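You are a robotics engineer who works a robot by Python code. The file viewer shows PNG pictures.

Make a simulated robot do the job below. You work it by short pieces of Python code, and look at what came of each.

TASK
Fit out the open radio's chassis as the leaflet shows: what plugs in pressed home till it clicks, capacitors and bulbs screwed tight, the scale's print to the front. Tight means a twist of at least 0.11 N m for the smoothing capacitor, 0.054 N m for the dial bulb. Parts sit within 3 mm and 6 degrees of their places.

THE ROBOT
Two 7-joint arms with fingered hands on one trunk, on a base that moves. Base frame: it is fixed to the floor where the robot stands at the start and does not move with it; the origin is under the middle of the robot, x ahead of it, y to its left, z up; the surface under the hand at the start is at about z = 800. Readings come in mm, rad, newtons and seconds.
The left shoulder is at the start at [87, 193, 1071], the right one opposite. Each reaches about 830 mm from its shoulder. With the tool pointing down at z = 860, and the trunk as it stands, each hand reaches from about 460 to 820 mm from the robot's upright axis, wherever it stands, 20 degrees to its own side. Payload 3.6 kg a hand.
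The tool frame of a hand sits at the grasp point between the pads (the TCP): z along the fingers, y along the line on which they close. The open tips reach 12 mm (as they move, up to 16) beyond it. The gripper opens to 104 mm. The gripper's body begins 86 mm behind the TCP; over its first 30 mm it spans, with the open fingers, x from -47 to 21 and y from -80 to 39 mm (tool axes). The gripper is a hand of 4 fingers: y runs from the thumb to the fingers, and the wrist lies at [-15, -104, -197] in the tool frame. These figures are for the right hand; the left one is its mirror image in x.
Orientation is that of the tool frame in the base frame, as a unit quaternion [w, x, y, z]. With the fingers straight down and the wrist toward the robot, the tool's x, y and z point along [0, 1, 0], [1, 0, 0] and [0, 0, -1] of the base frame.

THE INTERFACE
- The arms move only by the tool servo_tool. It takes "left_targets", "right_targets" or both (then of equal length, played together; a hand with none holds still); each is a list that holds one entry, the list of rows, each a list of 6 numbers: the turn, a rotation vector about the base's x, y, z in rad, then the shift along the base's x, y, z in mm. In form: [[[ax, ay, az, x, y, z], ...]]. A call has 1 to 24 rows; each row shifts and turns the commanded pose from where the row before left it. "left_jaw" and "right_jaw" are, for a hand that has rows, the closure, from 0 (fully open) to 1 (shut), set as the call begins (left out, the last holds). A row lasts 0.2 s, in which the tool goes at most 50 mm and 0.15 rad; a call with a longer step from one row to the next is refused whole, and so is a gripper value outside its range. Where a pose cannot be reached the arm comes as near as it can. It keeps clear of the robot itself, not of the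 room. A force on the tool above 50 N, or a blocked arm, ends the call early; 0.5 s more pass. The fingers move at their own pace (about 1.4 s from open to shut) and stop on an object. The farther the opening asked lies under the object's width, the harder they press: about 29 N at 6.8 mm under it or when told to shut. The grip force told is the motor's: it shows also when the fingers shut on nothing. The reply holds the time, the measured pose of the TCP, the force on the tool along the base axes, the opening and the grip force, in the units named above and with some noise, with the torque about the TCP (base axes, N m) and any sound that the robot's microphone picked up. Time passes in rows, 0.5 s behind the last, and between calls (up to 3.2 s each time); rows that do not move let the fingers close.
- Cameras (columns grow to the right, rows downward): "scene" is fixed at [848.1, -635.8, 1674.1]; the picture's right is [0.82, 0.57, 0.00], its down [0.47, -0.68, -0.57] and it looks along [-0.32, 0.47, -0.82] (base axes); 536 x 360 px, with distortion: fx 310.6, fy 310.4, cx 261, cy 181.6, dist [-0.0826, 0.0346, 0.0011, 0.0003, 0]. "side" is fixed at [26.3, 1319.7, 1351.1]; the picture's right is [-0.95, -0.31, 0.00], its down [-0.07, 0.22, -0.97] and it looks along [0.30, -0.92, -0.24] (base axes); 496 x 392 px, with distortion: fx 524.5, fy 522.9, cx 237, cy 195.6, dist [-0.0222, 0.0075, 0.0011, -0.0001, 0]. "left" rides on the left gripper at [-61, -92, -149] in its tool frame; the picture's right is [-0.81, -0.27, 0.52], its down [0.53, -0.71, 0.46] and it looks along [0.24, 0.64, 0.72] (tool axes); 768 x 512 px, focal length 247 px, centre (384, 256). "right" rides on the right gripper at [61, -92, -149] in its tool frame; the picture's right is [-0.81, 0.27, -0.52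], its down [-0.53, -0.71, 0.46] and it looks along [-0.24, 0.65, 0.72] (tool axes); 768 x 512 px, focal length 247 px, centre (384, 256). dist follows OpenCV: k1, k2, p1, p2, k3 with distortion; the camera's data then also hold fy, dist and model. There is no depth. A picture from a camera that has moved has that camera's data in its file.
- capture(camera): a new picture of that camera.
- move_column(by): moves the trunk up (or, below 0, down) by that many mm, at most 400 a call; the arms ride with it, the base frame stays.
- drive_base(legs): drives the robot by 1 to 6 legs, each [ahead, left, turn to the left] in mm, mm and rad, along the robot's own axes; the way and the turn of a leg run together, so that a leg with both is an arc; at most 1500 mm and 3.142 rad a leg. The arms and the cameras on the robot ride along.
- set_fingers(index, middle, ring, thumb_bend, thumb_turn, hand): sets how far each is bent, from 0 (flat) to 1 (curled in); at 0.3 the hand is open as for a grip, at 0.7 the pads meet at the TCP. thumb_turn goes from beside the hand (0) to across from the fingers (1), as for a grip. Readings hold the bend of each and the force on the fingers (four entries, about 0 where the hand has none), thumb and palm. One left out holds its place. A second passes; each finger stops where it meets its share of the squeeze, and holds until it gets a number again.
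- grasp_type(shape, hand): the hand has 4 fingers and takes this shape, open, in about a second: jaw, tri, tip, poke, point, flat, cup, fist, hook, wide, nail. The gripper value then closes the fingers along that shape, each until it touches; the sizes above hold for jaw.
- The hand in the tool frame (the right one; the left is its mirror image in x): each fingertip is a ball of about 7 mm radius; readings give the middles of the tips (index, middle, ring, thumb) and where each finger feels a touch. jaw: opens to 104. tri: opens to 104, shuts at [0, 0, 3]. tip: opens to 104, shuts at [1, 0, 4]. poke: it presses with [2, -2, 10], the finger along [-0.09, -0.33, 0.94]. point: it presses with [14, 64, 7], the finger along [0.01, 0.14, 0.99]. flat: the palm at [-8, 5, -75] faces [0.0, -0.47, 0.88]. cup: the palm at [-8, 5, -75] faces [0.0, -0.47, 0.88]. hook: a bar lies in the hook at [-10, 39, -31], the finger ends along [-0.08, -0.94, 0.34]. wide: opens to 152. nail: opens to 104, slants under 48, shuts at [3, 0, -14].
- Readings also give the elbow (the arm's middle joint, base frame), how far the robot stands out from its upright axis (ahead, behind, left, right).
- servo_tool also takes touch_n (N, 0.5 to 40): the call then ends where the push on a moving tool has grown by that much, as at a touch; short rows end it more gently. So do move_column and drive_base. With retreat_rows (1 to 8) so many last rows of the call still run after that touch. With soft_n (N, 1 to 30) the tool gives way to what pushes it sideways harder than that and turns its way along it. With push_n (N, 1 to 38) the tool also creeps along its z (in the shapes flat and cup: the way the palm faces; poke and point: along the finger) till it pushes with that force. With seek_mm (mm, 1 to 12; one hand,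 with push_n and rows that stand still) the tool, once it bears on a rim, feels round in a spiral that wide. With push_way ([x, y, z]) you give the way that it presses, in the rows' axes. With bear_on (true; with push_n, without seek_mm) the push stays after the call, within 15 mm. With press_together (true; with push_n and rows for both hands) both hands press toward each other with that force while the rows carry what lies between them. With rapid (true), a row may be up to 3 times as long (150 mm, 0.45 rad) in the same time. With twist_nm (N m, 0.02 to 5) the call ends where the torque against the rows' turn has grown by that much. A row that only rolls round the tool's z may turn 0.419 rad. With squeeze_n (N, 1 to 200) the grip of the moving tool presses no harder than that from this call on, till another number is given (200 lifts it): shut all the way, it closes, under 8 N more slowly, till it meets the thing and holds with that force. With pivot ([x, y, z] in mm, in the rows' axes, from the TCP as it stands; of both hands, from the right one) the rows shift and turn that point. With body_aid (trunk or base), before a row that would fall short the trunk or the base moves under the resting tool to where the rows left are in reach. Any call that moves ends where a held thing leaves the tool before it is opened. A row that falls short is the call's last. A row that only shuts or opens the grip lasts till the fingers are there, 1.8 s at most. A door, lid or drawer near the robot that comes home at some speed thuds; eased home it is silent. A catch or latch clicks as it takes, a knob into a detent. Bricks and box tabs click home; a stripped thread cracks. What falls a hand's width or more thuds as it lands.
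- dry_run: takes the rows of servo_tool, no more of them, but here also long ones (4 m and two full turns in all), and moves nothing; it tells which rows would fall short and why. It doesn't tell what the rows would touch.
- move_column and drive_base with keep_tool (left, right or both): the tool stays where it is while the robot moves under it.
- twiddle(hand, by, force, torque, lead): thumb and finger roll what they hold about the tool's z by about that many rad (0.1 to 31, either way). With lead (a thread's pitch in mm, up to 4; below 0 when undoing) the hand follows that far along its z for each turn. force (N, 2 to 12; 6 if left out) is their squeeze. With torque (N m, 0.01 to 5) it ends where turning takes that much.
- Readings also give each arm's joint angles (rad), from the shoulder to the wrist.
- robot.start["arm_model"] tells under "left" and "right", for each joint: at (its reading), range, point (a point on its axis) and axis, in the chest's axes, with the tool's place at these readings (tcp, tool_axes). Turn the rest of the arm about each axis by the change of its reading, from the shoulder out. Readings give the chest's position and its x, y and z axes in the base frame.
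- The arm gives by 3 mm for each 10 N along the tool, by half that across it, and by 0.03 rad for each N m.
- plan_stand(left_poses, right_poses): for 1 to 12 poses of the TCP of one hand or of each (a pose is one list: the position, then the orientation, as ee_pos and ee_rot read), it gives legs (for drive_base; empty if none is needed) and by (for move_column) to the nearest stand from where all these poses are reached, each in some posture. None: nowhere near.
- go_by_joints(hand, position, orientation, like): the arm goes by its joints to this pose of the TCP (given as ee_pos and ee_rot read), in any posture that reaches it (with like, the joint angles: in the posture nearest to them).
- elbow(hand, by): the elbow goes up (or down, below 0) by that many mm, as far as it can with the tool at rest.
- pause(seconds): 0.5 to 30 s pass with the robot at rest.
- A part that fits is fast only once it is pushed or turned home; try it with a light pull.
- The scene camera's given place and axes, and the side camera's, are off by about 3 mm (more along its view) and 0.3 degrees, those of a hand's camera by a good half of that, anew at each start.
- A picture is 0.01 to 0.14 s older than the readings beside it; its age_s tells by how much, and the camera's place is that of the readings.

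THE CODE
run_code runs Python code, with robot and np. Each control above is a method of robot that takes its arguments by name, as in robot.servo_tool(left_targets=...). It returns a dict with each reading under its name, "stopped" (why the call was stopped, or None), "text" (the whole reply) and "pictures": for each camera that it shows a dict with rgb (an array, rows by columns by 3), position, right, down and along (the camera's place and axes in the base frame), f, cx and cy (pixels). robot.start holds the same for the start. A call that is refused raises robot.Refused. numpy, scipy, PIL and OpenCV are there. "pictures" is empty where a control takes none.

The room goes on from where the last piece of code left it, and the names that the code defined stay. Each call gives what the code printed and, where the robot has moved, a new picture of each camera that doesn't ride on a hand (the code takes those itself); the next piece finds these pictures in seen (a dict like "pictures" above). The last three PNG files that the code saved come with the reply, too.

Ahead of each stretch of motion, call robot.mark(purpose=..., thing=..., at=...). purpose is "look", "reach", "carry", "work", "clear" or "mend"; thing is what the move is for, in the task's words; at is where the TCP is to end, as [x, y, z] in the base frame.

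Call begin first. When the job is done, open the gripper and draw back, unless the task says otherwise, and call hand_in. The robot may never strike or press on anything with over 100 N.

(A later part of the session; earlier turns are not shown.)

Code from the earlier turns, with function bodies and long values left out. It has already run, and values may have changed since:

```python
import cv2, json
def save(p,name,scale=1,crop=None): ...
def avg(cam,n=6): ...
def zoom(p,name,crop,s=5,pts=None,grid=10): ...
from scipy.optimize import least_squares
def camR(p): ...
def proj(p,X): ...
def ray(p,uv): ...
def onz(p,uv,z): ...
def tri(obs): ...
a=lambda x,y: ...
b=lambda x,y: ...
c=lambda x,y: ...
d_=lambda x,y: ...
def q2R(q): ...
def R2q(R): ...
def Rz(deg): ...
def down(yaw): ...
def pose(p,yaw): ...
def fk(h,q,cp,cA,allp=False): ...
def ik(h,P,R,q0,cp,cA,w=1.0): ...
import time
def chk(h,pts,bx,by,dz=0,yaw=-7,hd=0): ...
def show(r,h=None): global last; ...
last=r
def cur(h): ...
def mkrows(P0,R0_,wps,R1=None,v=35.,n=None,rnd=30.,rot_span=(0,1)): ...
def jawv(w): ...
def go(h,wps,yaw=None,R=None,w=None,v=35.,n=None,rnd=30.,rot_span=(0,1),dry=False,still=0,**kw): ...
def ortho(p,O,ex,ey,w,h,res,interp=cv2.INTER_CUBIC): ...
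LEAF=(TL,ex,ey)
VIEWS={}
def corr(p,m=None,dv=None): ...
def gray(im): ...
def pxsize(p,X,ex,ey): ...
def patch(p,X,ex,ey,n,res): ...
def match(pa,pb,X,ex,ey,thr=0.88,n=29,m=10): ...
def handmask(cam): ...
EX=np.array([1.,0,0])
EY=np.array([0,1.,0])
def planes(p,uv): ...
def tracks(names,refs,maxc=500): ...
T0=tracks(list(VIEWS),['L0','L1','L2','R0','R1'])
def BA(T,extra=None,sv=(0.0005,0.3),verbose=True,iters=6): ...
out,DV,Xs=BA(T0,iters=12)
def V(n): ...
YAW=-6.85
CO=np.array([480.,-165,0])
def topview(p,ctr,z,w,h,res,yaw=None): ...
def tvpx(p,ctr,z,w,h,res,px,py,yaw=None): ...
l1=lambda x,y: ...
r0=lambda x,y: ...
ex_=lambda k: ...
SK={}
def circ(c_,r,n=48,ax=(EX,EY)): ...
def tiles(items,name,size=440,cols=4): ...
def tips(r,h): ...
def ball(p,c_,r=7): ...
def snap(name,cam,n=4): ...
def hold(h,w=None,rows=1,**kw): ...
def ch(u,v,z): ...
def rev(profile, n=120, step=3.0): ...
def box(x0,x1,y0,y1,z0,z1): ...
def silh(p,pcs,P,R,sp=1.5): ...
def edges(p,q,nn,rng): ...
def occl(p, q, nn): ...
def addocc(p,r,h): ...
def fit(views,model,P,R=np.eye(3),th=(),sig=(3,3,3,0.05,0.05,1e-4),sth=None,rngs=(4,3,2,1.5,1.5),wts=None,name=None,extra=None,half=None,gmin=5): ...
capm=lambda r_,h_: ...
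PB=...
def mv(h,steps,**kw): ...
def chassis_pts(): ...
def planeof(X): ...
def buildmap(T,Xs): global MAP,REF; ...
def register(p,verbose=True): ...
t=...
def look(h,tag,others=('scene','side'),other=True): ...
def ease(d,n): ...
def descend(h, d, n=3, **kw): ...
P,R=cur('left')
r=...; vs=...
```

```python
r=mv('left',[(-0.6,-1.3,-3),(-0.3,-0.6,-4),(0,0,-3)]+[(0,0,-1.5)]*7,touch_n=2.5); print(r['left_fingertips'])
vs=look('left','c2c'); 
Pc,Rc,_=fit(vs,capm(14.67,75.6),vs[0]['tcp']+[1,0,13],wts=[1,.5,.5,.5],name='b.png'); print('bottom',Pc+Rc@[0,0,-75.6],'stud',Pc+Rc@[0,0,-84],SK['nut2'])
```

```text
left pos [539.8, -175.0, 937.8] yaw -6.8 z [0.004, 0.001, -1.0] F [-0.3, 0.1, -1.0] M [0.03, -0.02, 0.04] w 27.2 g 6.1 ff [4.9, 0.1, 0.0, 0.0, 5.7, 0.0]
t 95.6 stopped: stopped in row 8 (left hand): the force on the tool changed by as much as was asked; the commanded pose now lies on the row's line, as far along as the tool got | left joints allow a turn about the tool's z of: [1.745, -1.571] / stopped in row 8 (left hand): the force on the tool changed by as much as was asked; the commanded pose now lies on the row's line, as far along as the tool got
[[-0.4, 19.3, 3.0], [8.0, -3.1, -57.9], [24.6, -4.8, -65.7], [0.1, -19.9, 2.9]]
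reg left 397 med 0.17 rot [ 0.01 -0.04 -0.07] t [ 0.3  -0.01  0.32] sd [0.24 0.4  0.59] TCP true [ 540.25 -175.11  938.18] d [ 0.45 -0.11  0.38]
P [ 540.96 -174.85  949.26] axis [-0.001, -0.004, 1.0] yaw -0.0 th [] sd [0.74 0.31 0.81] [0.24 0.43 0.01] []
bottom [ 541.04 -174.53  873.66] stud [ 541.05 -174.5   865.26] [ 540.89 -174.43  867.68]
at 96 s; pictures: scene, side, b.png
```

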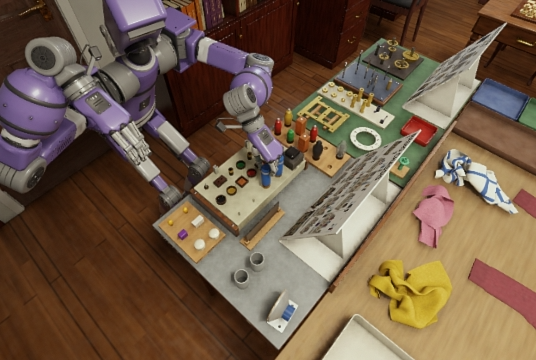

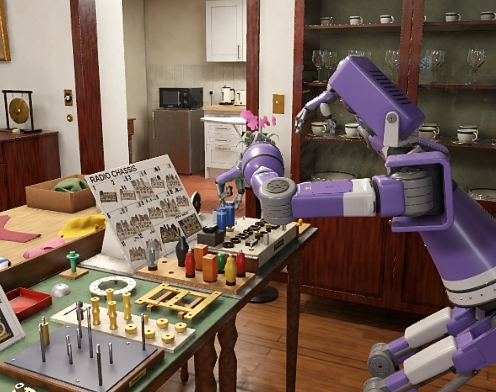

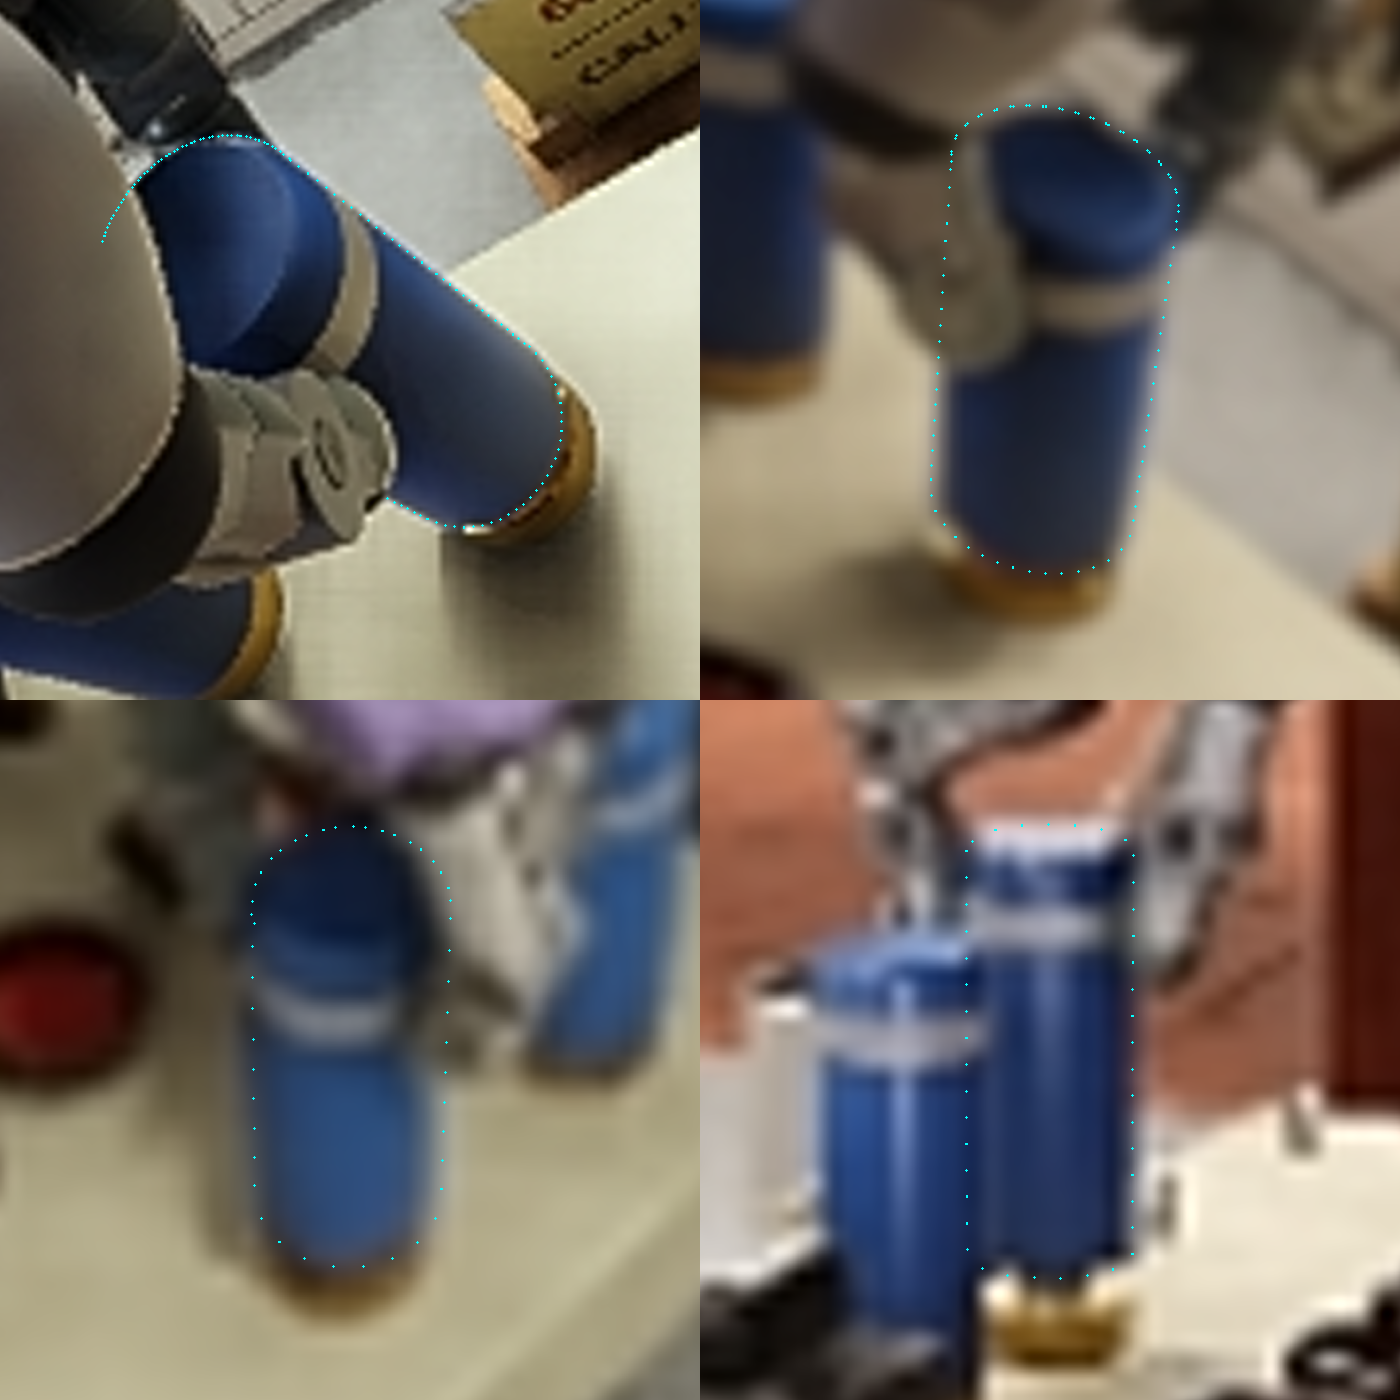

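```python
robot.mark(purpose='work',thing='smoothing capacitor',at=[541,-174,931])
r=mv('left',[(0.2,0.2,0),(0.2,0.2,0),(0,0,0)],push_n=2)
r=robot.twiddle(hand='left',by=16.5,force=8,torque=0.16,lead=3); show(r,'left'); print(r['left_fingertips'])
vs=look('left','c2d'); 
Pc,Rc,_=fit(vs,capm(14.67,75.6),[541,-174.4,944],wts=[1,.5,.5,.5],name='b.png'); print('bottom',Pc+Rc@[0,0,-75.6])
```

```text
left pos [540.3, -174.9, 937.5] yaw -6.8 z [0.006, -0.0, -1.0] F [-2.3, -0.8, 1.1] M [0.0, 0.08, 0.01] w 27.3 g 6.4 ff [4.1, 0.0, 0.0, 0.0, 6.4, 0.0]
t 96.3 stopped: None | left joints allow a turn about the tool's z of: [1.745, -1.571]
left pos [537.4, -170.9, 927.7] yaw -41.1 z [0.003, -0.007, -1.0] F [1.5, -0.4, -0.5] M [0.01, 0.01, 0.0] w 33.3 g 0.0 ff [1.2, 0.0, 0.0, 0.0, 0.0, 0.0]
t 157.3 stopped: None | fingers rolled: 16.493 / strokes: 24
[[0.4, 24.7, 3.5], [9.3, -4.1, -47.9], [24.5, -7.3, -55.2], [0.2, -24.3, 2.7]]
reg left 83 med 0.14 rot [ 0.14 -0.07  0.03] t [-0.13 -0.59  0.7 ] sd [0.42 0.55 0.75] TCP true [ 537.46 -171.08  928.5 ] d [ 0.06 -0.18  0.8 ]
P [ 540.62 -174.74  943.4 ] axis [-0.001, -0.001, 1.0] yaw -0.0 th [] sd [0.89 0.3  0.88] [0.24 0.49 0.01] []
bottom [ 540.68 -174.67  867.8 ]
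at 157 s; pictures: scene, side, b.png
```

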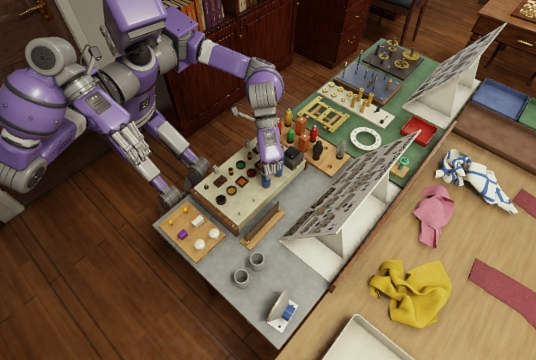

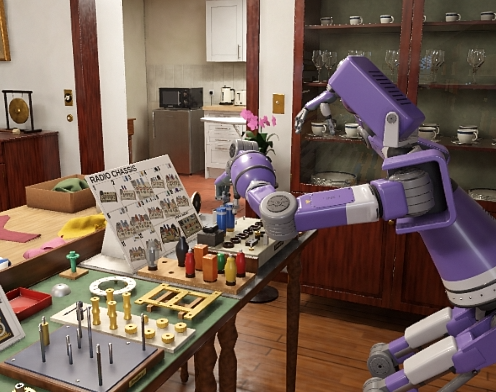

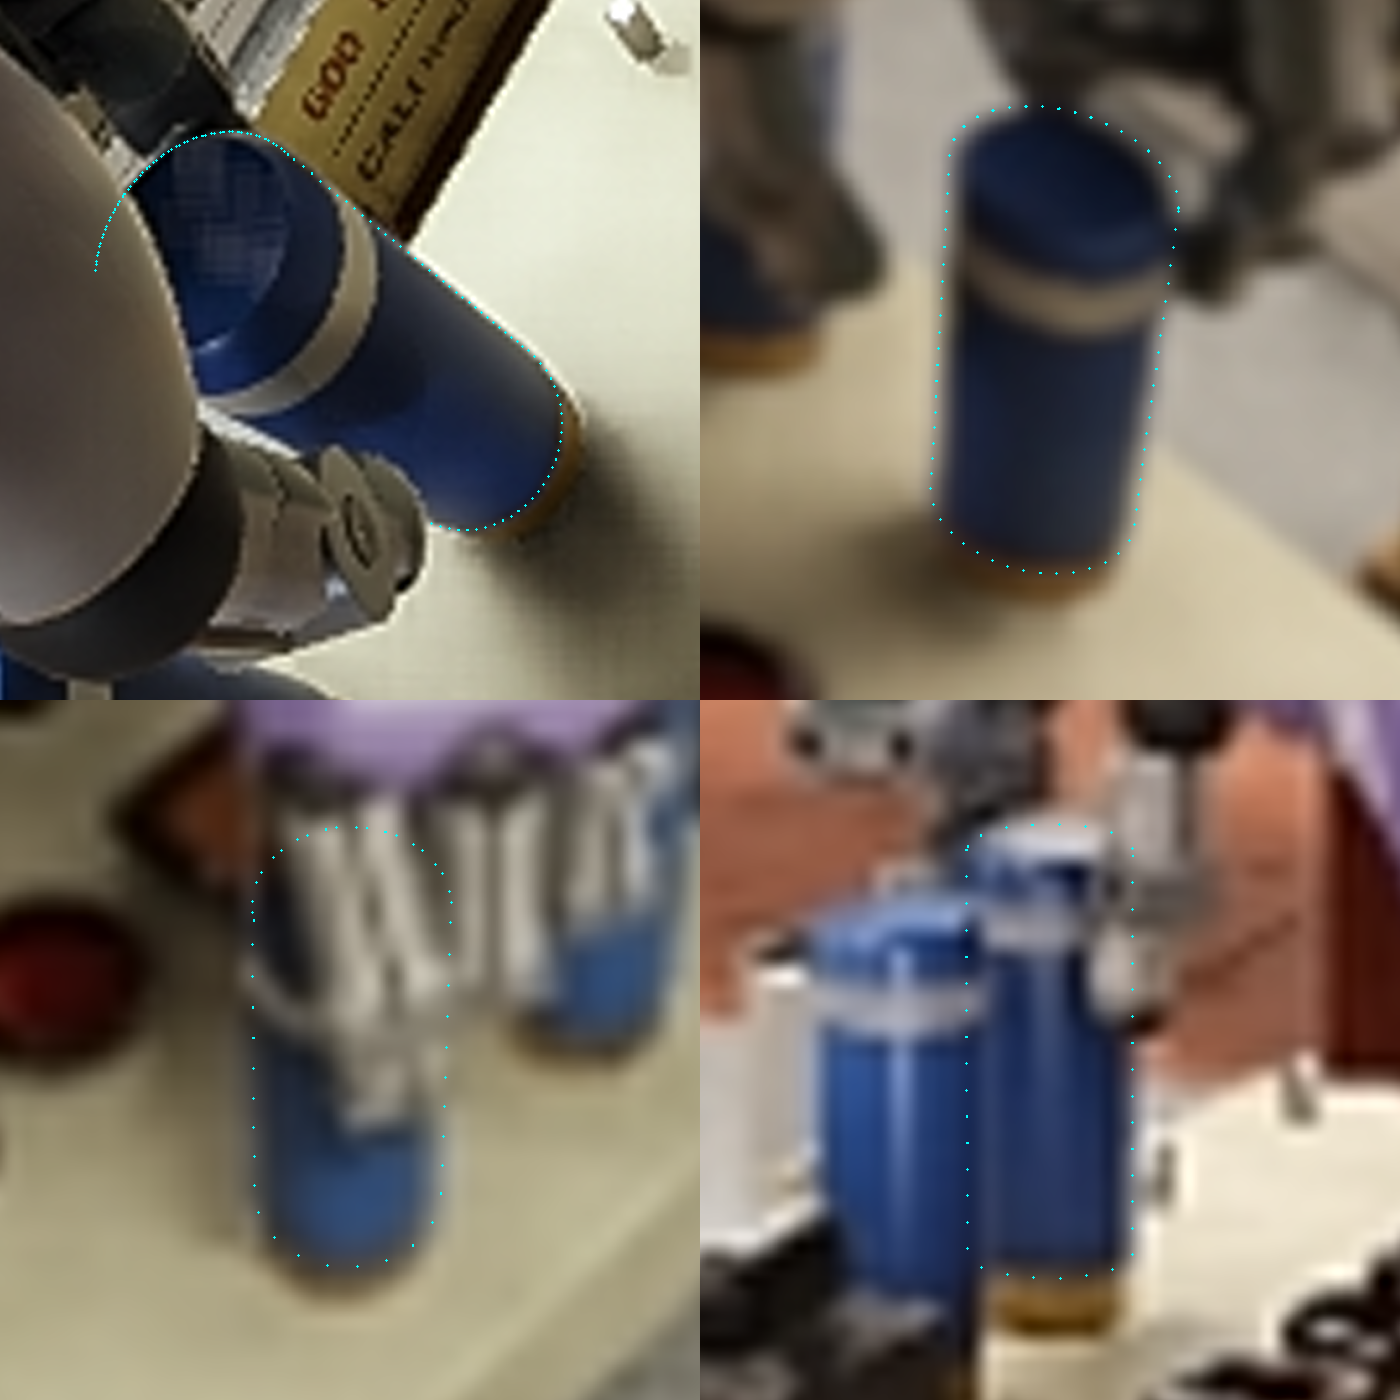

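```python
P,R=cur('left')
r=go('left',[P+np.array([540.8,-174.6,930])-vs[0]['tcp']],yaw=5,w=40,n=7,still=3)
M0=np.array(r['left_moment'])
r=hold('left',w=0,squeeze_n=12,rows=3); print(r['left_fingertips'])
r=mv('left',[(0,0,-0.05,0,0,0)]*8+[(0,0,0,0,0,0)]*3,twist_nm=0.15); print(r['left_fingertips'])
r=robot.pause(seconds=0.6); show(r,'left'); print(r['left_fingertips'])
```

```text
left pos [540.2, -174.5, 928.8] yaw 5.1 z [-0.004, 0.004, -1.0] F [-0.5, 0.3, 0.1] M [-0.02, 0.01, 0.02] w 37.9 g 0.0 ff [0.1, 0.0, 0.0, 0.0, 0.1, 0.0]
t 159.5 stopped: None | left joints allow a turn about the tool's z of: [1.92, -1.222]
left pos [539.9, -175.1, 928.7] yaw 5.0 z [-0.004, 0.004, -1.0] F [2.3, -0.6, 0.8] M [0.0, -0.06, -0.02] w 20.7 g 11.8 ff [13.4, 0.0, 0.1, 0.0, 10.8, 0.0]
t 161.0 stopped: None | left joints allow a turn about the tool's z of: [1.92, -1.222]
[[-0.2, 19.2, 3.7], [8.7, -4.0, -53.2], [25.2, -6.2, -61.0], [-0.3, -19.9, 2.2]]
left pos [539.6, -173.8, 929.1] yaw -6.3 z [0.0, 0.006, -1.0] F [0.8, 0.7, 0.4] M [-0.01, 0.04, 0.14] w 20.3 g 11.7 ff [12.7, 0.0, 0.0, 0.0, 12.1, 0.0]
t 162.7 stopped: stopped in row 5 (left hand): the torque grew by the amount asked; the commanded pose is now the measured one | left joints allow a turn about the tool's z of: [1.745, -1.571] / stopped in row 5 (left hand): the torque grew by the amount asked; the commanded pose is now the measured one
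[[0.2, 17.6, 3.9], [8.2, -3.1, -58.7], [25.0, -3.8, -65.2], [-2.7, -20.4, 2.9]]
left pos [539.7, -173.9, 929.1] yaw -6.3 z [0.003, 0.005, -1.0] F [0.7, -0.9, 0.3] M [0.01, 0.03, 0.15] w 20.5 g 12.0 ff [12.3, 0.0, 0.0, 0.0, 11.9, 0.0]
t 163.3 stopped: None | 
[[0.2, 17.6, 3.9], [8.2, -3.1, -58.7], [25.0, -3.8, -65.2], [-2.7, -20.4, 2.9]]
at 163 s; pictures: scene, side
```

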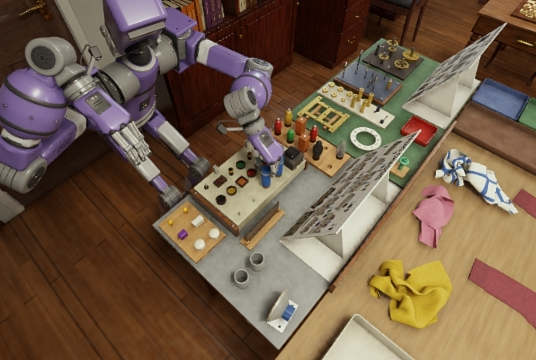

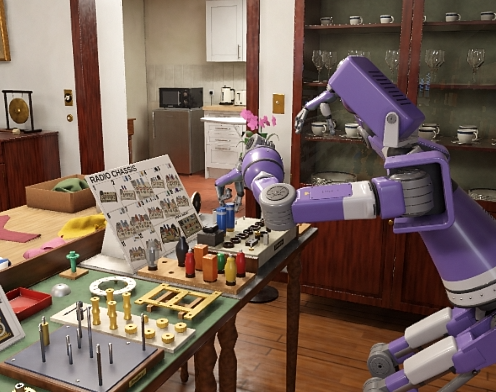

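```python
ms=[]
for i in range(3):
    r=robot.pause(seconds=0.5); ms.append(r['left_moment'])
last=r; print(ms)
```

```text
[[0.0, -0.03, 0.15], [-0.01, -0.01, 0.17], [-0.02, -0.02, 0.18]]
at 165 s; pictures: scene, side
```

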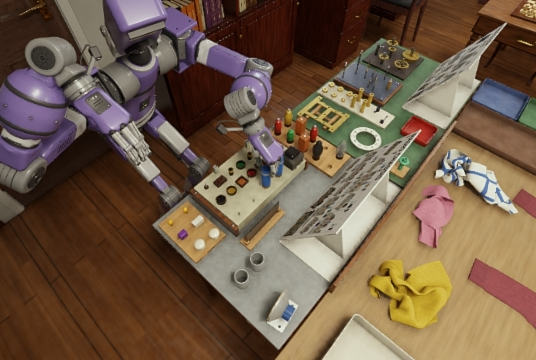

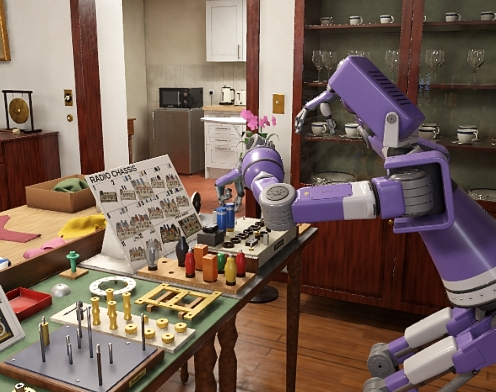

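```python
def margins(h,poses,r=None):
    r=r or last; cp=np.array(r['chest position']);cA=np.array(r['chest axes']); q=np.array(r[h+'_joint angles'])
    for p_ in poses:
        q2,e,m=ik(h,np.array(p_[:3],float),down(p_[3]),q,cp,cA); print(p_,'err %.0f margin %.2f'%(e,m),q2)
margins('left',[(410,110,965,-25),(426,71,900,-7)])
margins('right',[(376,-381,828,y) for y in (-7,10,25,40)]+[(369,-441,828,y) for y in (-7,10,25,40)]+[(434,-115,895,y) for y in (-7,10,25,40)]+[(423,-202,895,y) for y in (-7,10,25)])
robot.mark(purpose='clear',thing='smoothing capacitor',at=[410,110,965])
r=hold('left',w=40)
P,R=cur('left')
r=go('left',[(P[0],P[1],985),(470,-20,985),(410,110,965)],yaw=-25,v=38,rnd=30,rot_span=(0.2,1))
```

```text
(410, 110, 965, -25) err 0 margin 0.41 [ 1.64  1.25 -0.62  2.11  1.44 -1.42  0.33]
(426, 71, 900, -7) err 0 margin 0.29 [ 1.57  1.1  -0.76  2.22  1.03 -1.5   0.81]
(376, -381, 828, -7) err 0 margin 0.09 [ 1.92  1.27 -1.48  2.43 -2.36  1.36 -1.79]
(376, -381, 828, 10) err 0 margin 0.13 [ 1.82  1.36 -1.36  2.38 -2.25  1.12 -2.16]
(376, -381, 828, 25) err 0 margin 0.20 [ 1.82  1.41 -1.36  2.31 -2.05  0.95 -2.55]
(376, -381, 828, 40) err 0 margin 0.01 [ 1.97  1.41 -1.51  2.22 -1.77  0.84 -2.99]
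(369, -441, 828, -7) err 0 margin 0.12 [ 1.65  1.48 -1.21  2.39 -2.31  1.2  -1.97]
(369, -441, 828, 10) err 0 margin 0.18 [ 1.13  1.54 -0.69  2.33 -2.13  0.97 -2.38]
(369, -441, 828, 25) err 0 margin 0.19 [ 1.04  1.57 -0.6   2.24 -1.87  0.83 -2.81]
(369, -441, 828, 40) err 29 margin 0.00 [ 2.96  1.47 -2.57  2.22 -1.77  0.74 -3.  ]
(434, -115, 895, -7) err 0 margin 0.38 [ 2.3   0.29 -1.63  1.93 -2.1   1.63 -1.39]
(434, -115, 895, 10) err 0 margin 0.53 [ 2.32  0.39 -1.66  1.98 -2.1   1.41 -1.65]
(434, -115, 895, 25) err 0 margin 0.52 [ 2.34  0.46 -1.68  1.99 -2.05  1.21 -1.93]
(434, -115, 895, 40) err 0 margin 0.56 [ 2.26  0.52 -1.59  1.96 -1.96  1.1  -2.29]
(423, -202, 895, -7) err 0 margin 0.36 [ 2.39  0.58 -1.72  2.15 -2.08  1.53 -1.41]
(423, -202, 895, 10) err 0 margin 0.34 [ 2.39  0.68 -1.73  2.18 -2.08  1.32 -1.72]
(423, -202, 895, 25) err 0 margin 0.35 [ 2.31  0.76 -1.64  2.16 -2.04  1.19 -2.06]
left pos [539.7, -173.6, 929.0] yaw -6.6 z [0.0, 0.006, -1.0] F [0.0, 1.0, -0.2] M [0.0, 0.0, 0.02] w 41.1 g 0.0 ff [0.0, 0.1, 0.0, 0.0, 0.1, 0.1]
t 166.2 stopped: None | left joints allow a turn about the tool's z of: [1.745, -1.571]
left pos [412.4, 111.6, 965.2] yaw -25.2 z [0.003, -0.001, -1.0] F [0.3, -1.0, -0.3] M [0.0, -0.01, 0.01] w 41.3 g 0.1 ff [0.1, 0.0, 0.0, 0.1, 0.0, 0.0]
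t 169.3 stopped: None | left joints allow a turn about the tool's z of: [3.142, -2.793]
at 169 s; pictures: scene, side
```

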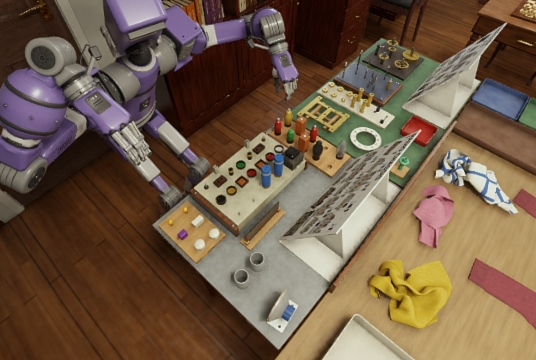

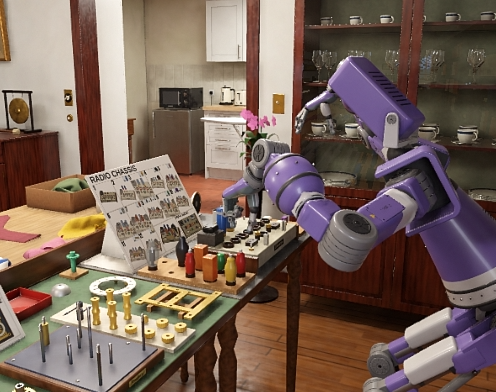

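```python
robot.mark(purpose='reach',thing='dial bulb',at=[376,-381,832])
r=robot.grasp_type(shape='tip',hand='right'); show(r,'right')
go('right',[(376,-381,900),(376,-381,862)],yaw=12,dry=True)
r=go('right',[(376,-381,900),(376,-381,862)],yaw=12,w=30,v=36); print(r['right_fingertips'],r['right_joint angles'])
vs=look('right','b1a')
save(vs[0],'a.png',2); save(vs[1],'b.png',2)
```

```text
right pos [323.1, -423.7, 1149.7] yaw -0.0 z [-0.001, -0.001, -1.0] F [0.1, 0.1, 0.0] M [-0.01, -0.03, 0.01] w 97.9 g 0.1 ff [0.0, 0.0, 0.1, 0.0, 0.1, 0.1]
t 170.2 stopped: None | 
every row is in reach
right fingertips at the last pose, as now bent (base frame): [[434.0, -369.0, 860.0], [375.0, -391.0, 906.0], [374.0, -407.0, 914.0], [318.0, -393.0, 859.0]]
right pos [376.1, -382.9, 861.4] yaw 11.8 z [0.001, 0.007, -1.0] F [-0.2, 0.1, -0.3] M [-0.04, -0.04, -0.04] w 26.9 g 0.0 ff [0.0, 0.1, 0.1, 0.0, 0.0, 0.1]
t 173.0 stopped: None | right joints allow a turn about the tool's z of: [5.585, -0.349]
[[0.4, 21.9, 4.1], [-10.3, -4.1, -46.6], [-24.8, -7.3, -55.1], [0.4, -22.8, 3.9]] [1.812, 1.381, -1.216, 2.384, -2.093, 1.168, -2.269]
reg right 146 med 0.24 rot [-0.05 -0.04 -0.05] t [-1.43 -0.    0.98] sd [0.75 1.12 1.17] TCP true [ 374.74 -383.12  862.48] d [-1.36 -0.22  1.08]
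at 173 s; pictures: scene, side, a.png, b.png
```

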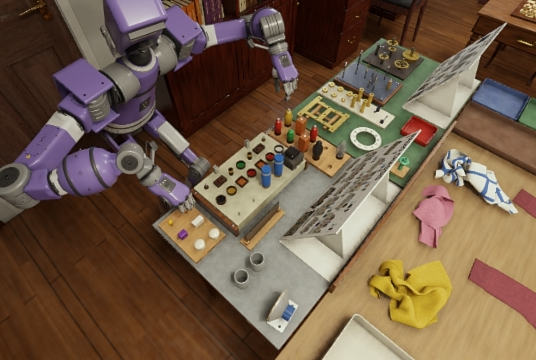

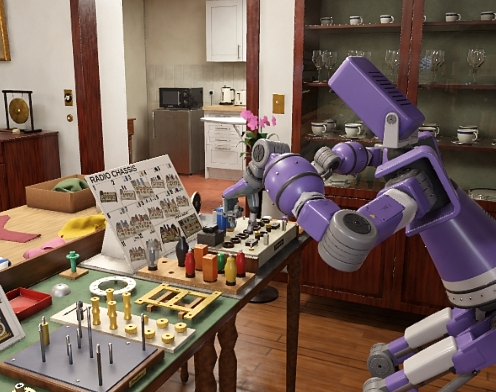

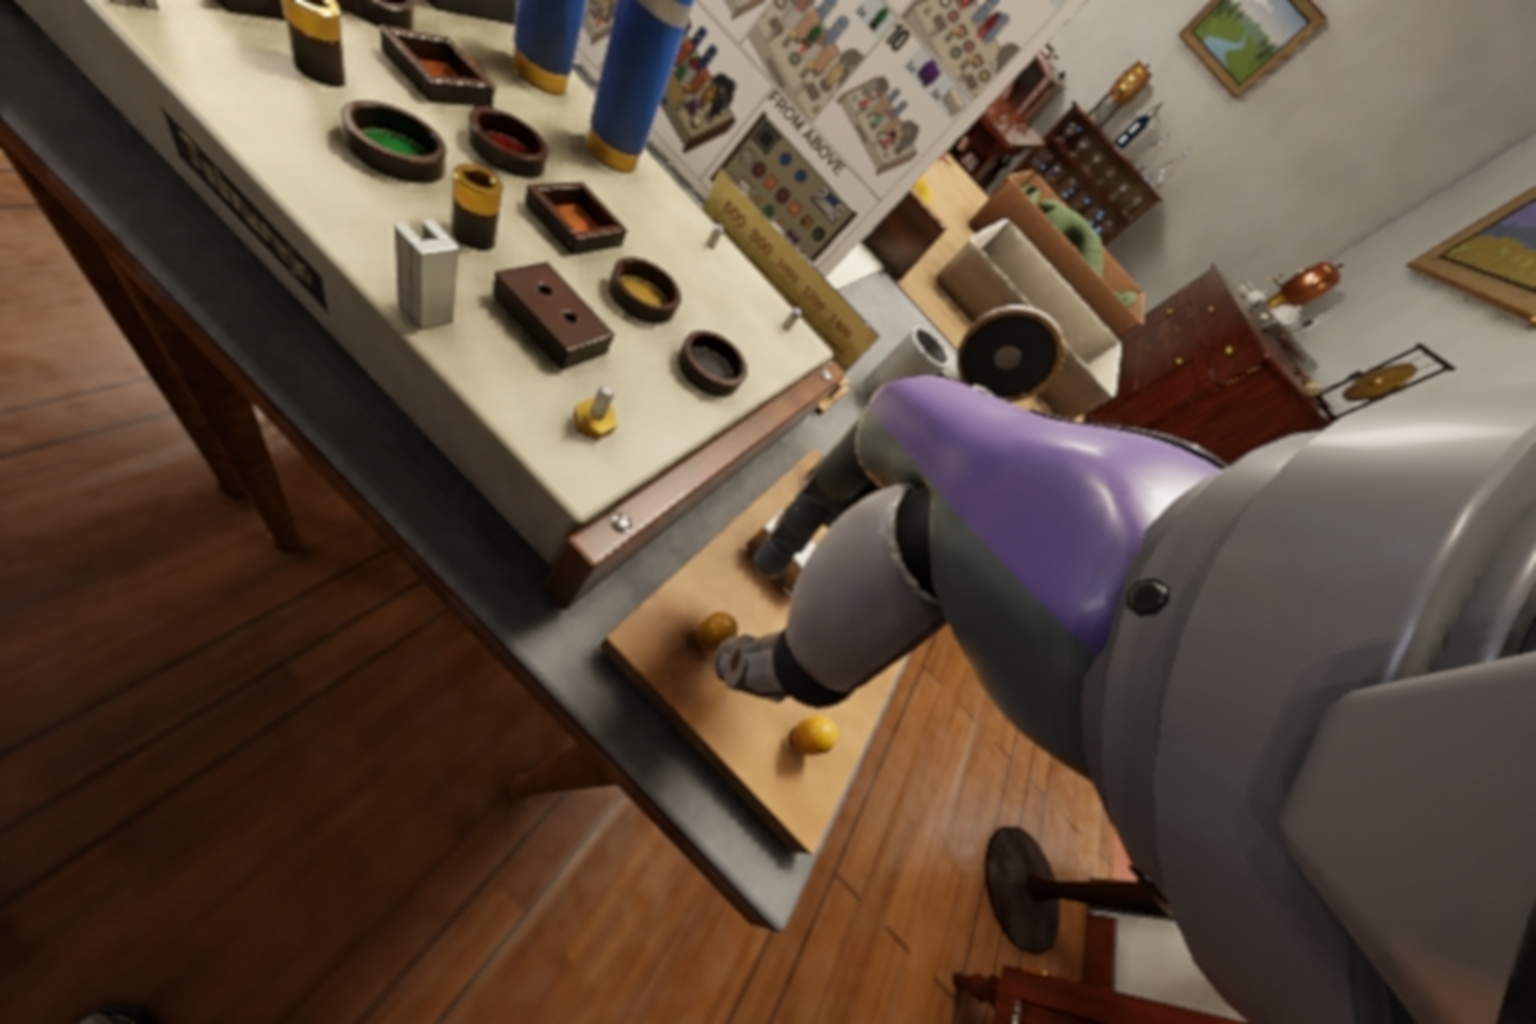

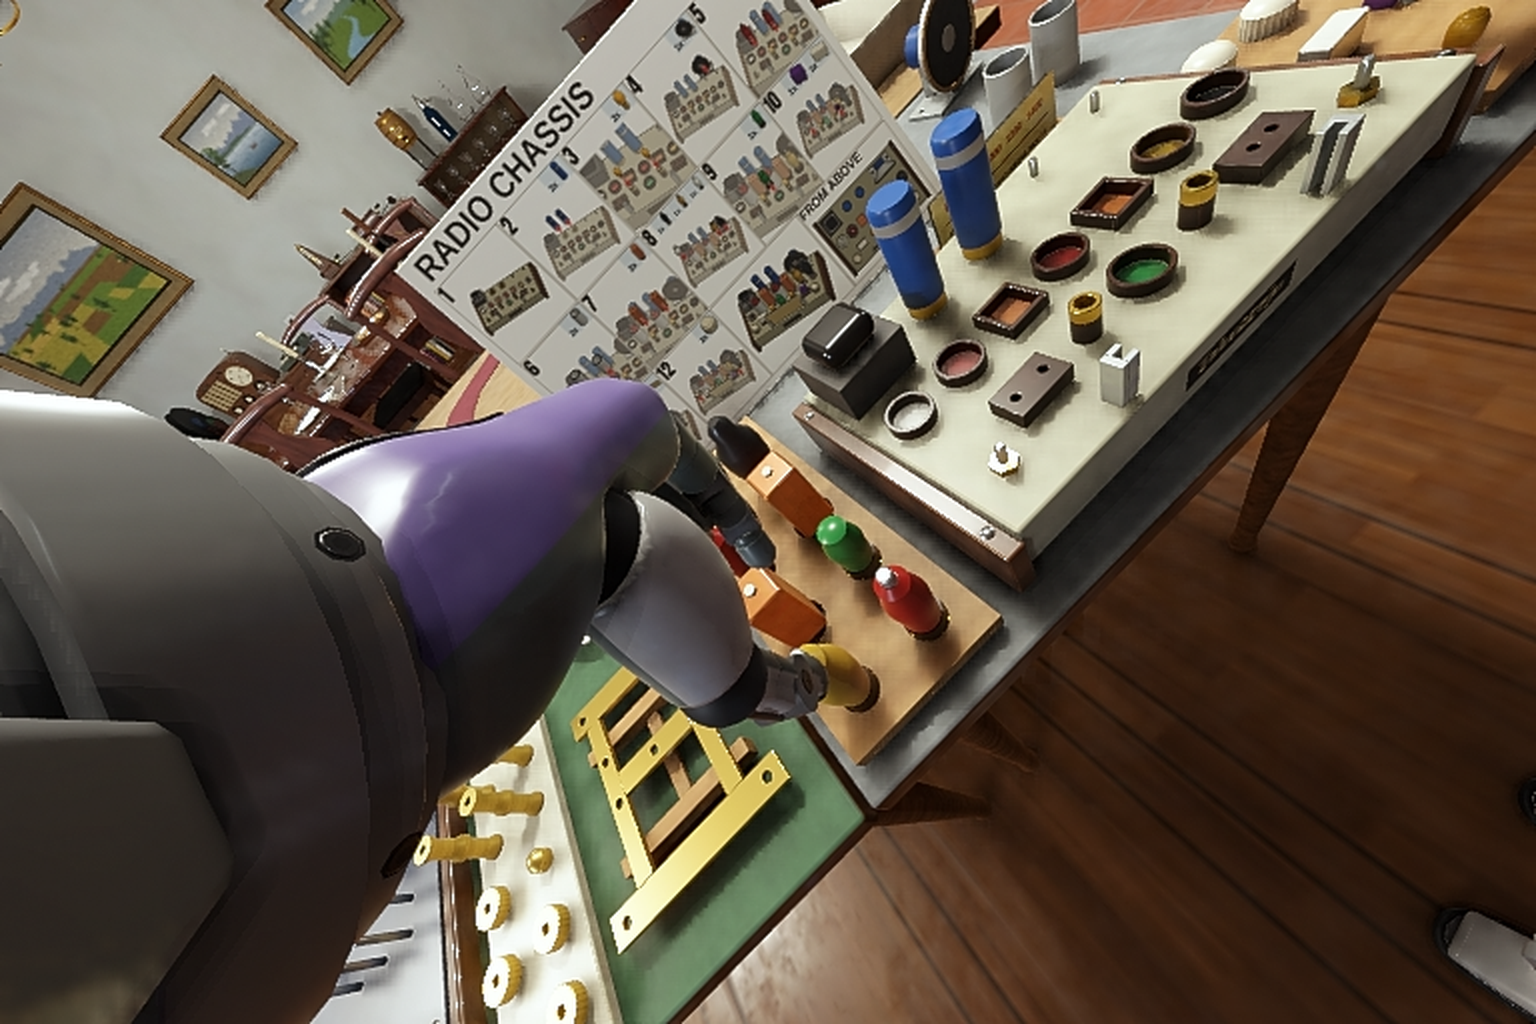

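```python
RC=Rz(YAW)
def cyl(u,v,r_,z0,z1,n=48): return [np.vstack([circ((u,v,z0),r_,n),circ((u,v,z1),r_,n)])]
def chm(zp=855.5,zs=864.2,rs=16,zb=866,zl=880.7,rl=7.8,zq=887,hs=16):
    pcs=[]
    for v_ in (138,92,0,-92,-138): pcs+=cyl(-2,v_,rs,zp,zs)
    pcs+=cyl(-52,0,rs,zp,zs)
    for v_ in (46,-46): pcs+=box(-2-hs,-2+hs,v_-hs,v_+hs,zp,zs)
    for v_ in (92,-92): pcs+=box(-66,-42,v_-21,v_+21,zp,zb)
    for v_ in (44,-44): pcs+=cyl(-52,v_,rl,zp,zl,32)
    pcs+=box(-98.5,-85.5,70.5,80.5,zp,zq)+box(-98.5,-85.5,-80.5,-70.5,zp,zq)
    return pcs
good=[register(corr(VIEWS[n]),False) for n in ['L6','c1ah','b1ao']]+[V('L1'),V('L0')]
for g_ in good[:3]: addocc(g_,g_['read'],'left')
for g_ in good[3:]: g_['occ']=[np.array([[0,185],[330,180],[400,260],[445,400],[410,420],[300,330],[190,512],[0,512]])]
Pch,Rch,thc=fit(good,chm,CO,RC,th=(855.5,864.2,16,866,880.7,7.8,887,16),sig=(2,2,1e-3,1e-6,1e-6,0.01),rngs=(2,1.5,1.5),name='a.png',half=None)
```

```text
P [ 479.71 -165.02    0.  ] axis [0.0, -0.0, 1.0] yaw -7.0 th [856.68 864.97  16.3  865.64 879.89   7.96 886.89  15.91] sd [0.02 0.02 0.  ] [0.   0.   0.01] [0.08 0.08 0.02 0.21 0.22 0.04 0.37 0.03]
at 173 s; pictures: a.png
```

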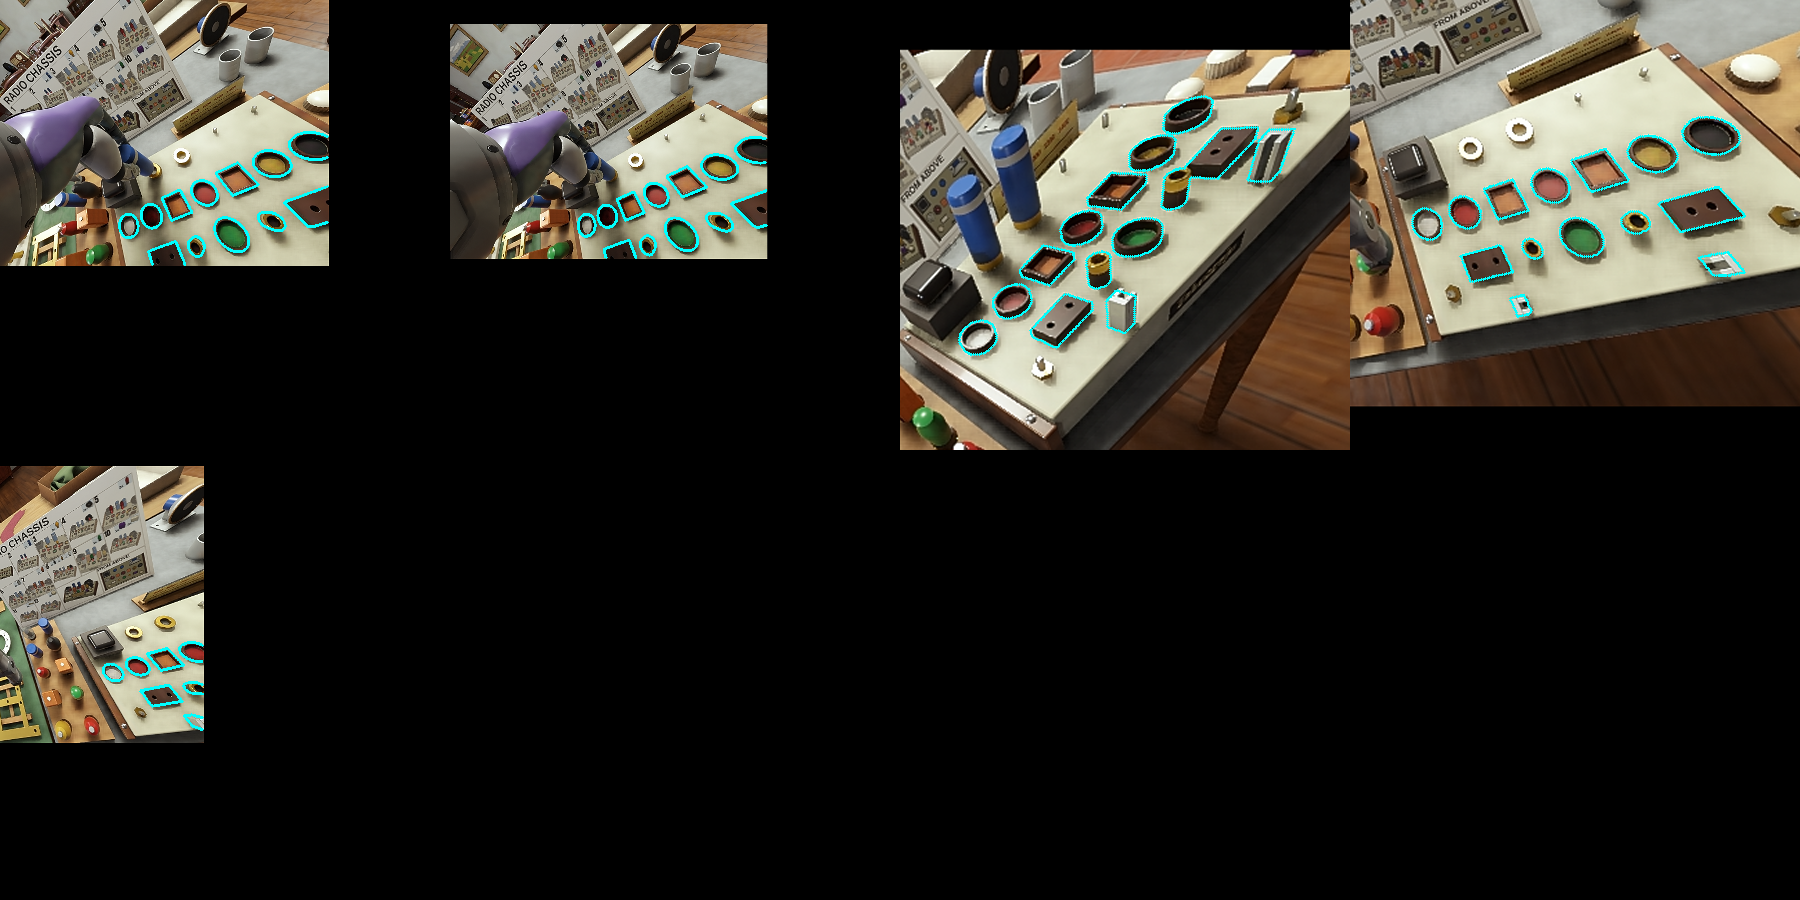

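```python
CO=Pch.copy(); CO[2]=0; YAW=float(np.degrees(np.arctan2(Rch[1,0],Rch[0,0]))); RC=Rz(YAW); eu=RC@EX; ev=RC@EY
def place(pcs,P,R=np.eye(3)): return [np.array(P)+pc@R.T for pc in pcs]
WORLD={'chassis':place(chm(*thc),CO,RC)}
for k,v_ in (('cap1',56),('cap2',-2)):
    WORLD[k]=place(cyl(62,v_,14.6,867.5,942.5)+cyl(62,v_,14.2,856.6,867.5),CO,RC)
print(ch(62,56,0),ch(62,-2,0),ch(-52,44,0),ch(-52,-44,0))
def register(p,verbose=True,name=None,held=None):
    q=dict(p); q['g']=gray(p['rgb']); M=handmask(p['cam']); obs=[]
    for X,(ex,ey),ns in MAP:
        if not ns or (X-q['position'])@q['along']<40: continue
        uv=proj(q,X)[0]
        if not(5<uv[0]<763 and 5<uv[1]<507) or M[int(uv[1]),int(uv[0])]==0: continue
        dq=(X-q['position'])/np.linalg.norm(X-q['position'])
        n=max(ns,key=lambda n:dq@(X-REF[n]['position'])/np.linalg.norm(X-REF[n]['position'])+(0.05 if n[0]=='L' else 0))
        mm=match(REF[n],q,X,ex,ey,thr=0.85)
        if mm: obs.append((X,mm[0]))
    Xo=np.array([o[0] for o in obs]).reshape(-1,3);U=np.array([o[1] for o in obs]).reshape(-1,2)
    h=p['cam']; P=np.array(p['read'][h+'_ee_pos'])
    def mk(x):
        z=dict(p); z['position']=p['position']+x[3:]; z['right'],z['down'],z['along']=camR(p)@cv2.Rodrigues(x[:3])[0].T; return z
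    sg=np.array([0.003]*3+[1.0]*3)
    x=least_squares(lambda x:np.concatenate([(proj(mk(x),Xo)-U).ravel(),x/sg]),np.zeros(6),loss='soft_l1',f_scale=0.3).x
    pcs=[pc for v_ in WORLD.values() for pc in v_ if ((pc-p['position'])@p['along']).min()>25]
    pcs=[pc for pc in pcs if np.abs(proj(p,pc)-[384,256]).max()<900]
    for rng in (2.5,1.6,1.4):
        z=mk(x); X,nn=silh(z,pcs,np.zeros(3),np.eye(3),2.5)[:2] if pcs else (np.zeros((0,3)),np.zeros((0,2))); qq=proj(z,X)
        k=(qq[:,0]>3)&(qq[:,1]>3)&(qq[:,0]<764)&(qq[:,1]<508); X,nn,qq=X[k],nn[k],qq[k]
        k=M[qq[:,1].astype(int),qq[:,0].astype(int)]>0; X,nn,qq=X[k],nn[k],qq[k]
        if len(X):
            dd,g=edges(q,qq,nn,rng); k=g>8; X,nn,tq=X[k],nn[k],(qq+dd[:,None]*nn)[k]
        else: tq=qq
        def f(x):
            z=mk(x); e=(proj(z,Xo)-U).ravel(); e2=((proj(z,X)-tq)*nn).sum(1); s=0.25*rng
            return np.concatenate([np.sign(e)*np.sqrt(np.log1p((e/0.3)**2))*0.5,np.sign(e2)*s*np.sqrt(np.log1p((e2/s)**2))/0.7,x/sg])
        r=least_squares(f,x,x_scale=sg); x=r.x
    z=mk(x); sd=np.sqrt(np.diag(np.linalg.inv(r.jac.T@r.jac)))
    Pt=z['position']+cv2.Rodrigues(x[:3])[0]@(P-p['position']); z['tcp']=Pt; z['dR']=cv2.Rodrigues(x[:3])[0]
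    if verbose: print('reg',h,len(obs),len(X),'rot',np.degrees(x[:3]),'sd',sd[3:],'TCP true',Pt,'d',Pt-P)
    if name: zoom(z,name,(0,0,768,512),2.3,pts=proj(z,X)-0.5,grid=0)
    return z
t=time.time(); pr=register(corr(VIEWS['b1ah']),name='b.png'); addocc(pr,last,'right'); print(time.time()-t)
pl=register(corr(VIEWS['b1ao']))
def egg(r_,hh,zb=None):
    t=np.linspace(0.08,np.pi-0.35,9); return rev([(hh*np.cos(a_),r_*np.sin(a_)) for a_ in t],40)
Pb1,_,thb=fit([pr,pl,V('R0'),V('R1'),V('S0')],egg,(376,-381,829),th=(8,10),sth=(2,3),sig=(3,3,3,1e-3,1e-3,1e-4),name='a.png',wts=[1,1,.6,.6,.6])
Pb2,_,thb2=fit([pr,V('R0'),V('R1'),V('S0')],egg,(369,-441,829),th=(8,10),sth=(2,3),sig=(3,3,3,1e-3,1e-3,1e-4),name='c.png',wts=[1,.6,.6,.6])
```

```text
[ 548.05 -116.95    0.  ] [ 541.01 -174.52    0.  ] [ 433.43 -115.03    0.  ] [ 422.76 -202.38    0.  ]
reg right 146 611 rot [-0.05 -0.05  0.04] sd [0.12 0.24 0.3 ] TCP true [ 375.01 -383.7   862.44] d [-1.09 -0.8   1.04]
0.9908502101898193
reg left 840 645 rot [-0.09  0.02 -0.05] sd [0.14 0.21 0.22] TCP true [412.78 112.35 964.47] d [ 0.48  0.95 -0.63]
P [ 375.72 -382.64  827.2 ] axis [0.0, 0.0, 1.0] yaw -0.0 th [7.79 9.29] sd [0.15 0.31 0.28] [0.06 0.06 0.01] [0.16 0.27]
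P [ 369.85 -440.92  830.33] axis [-0.0, -0.0, 1.0] yaw -0.0 th [6.18 9.39] sd [0.62 0.73 1.75] [0.06 0.06 0.01] [0.48 2.23]
at 173 s; pictures: b.png, a.png, c.png
```

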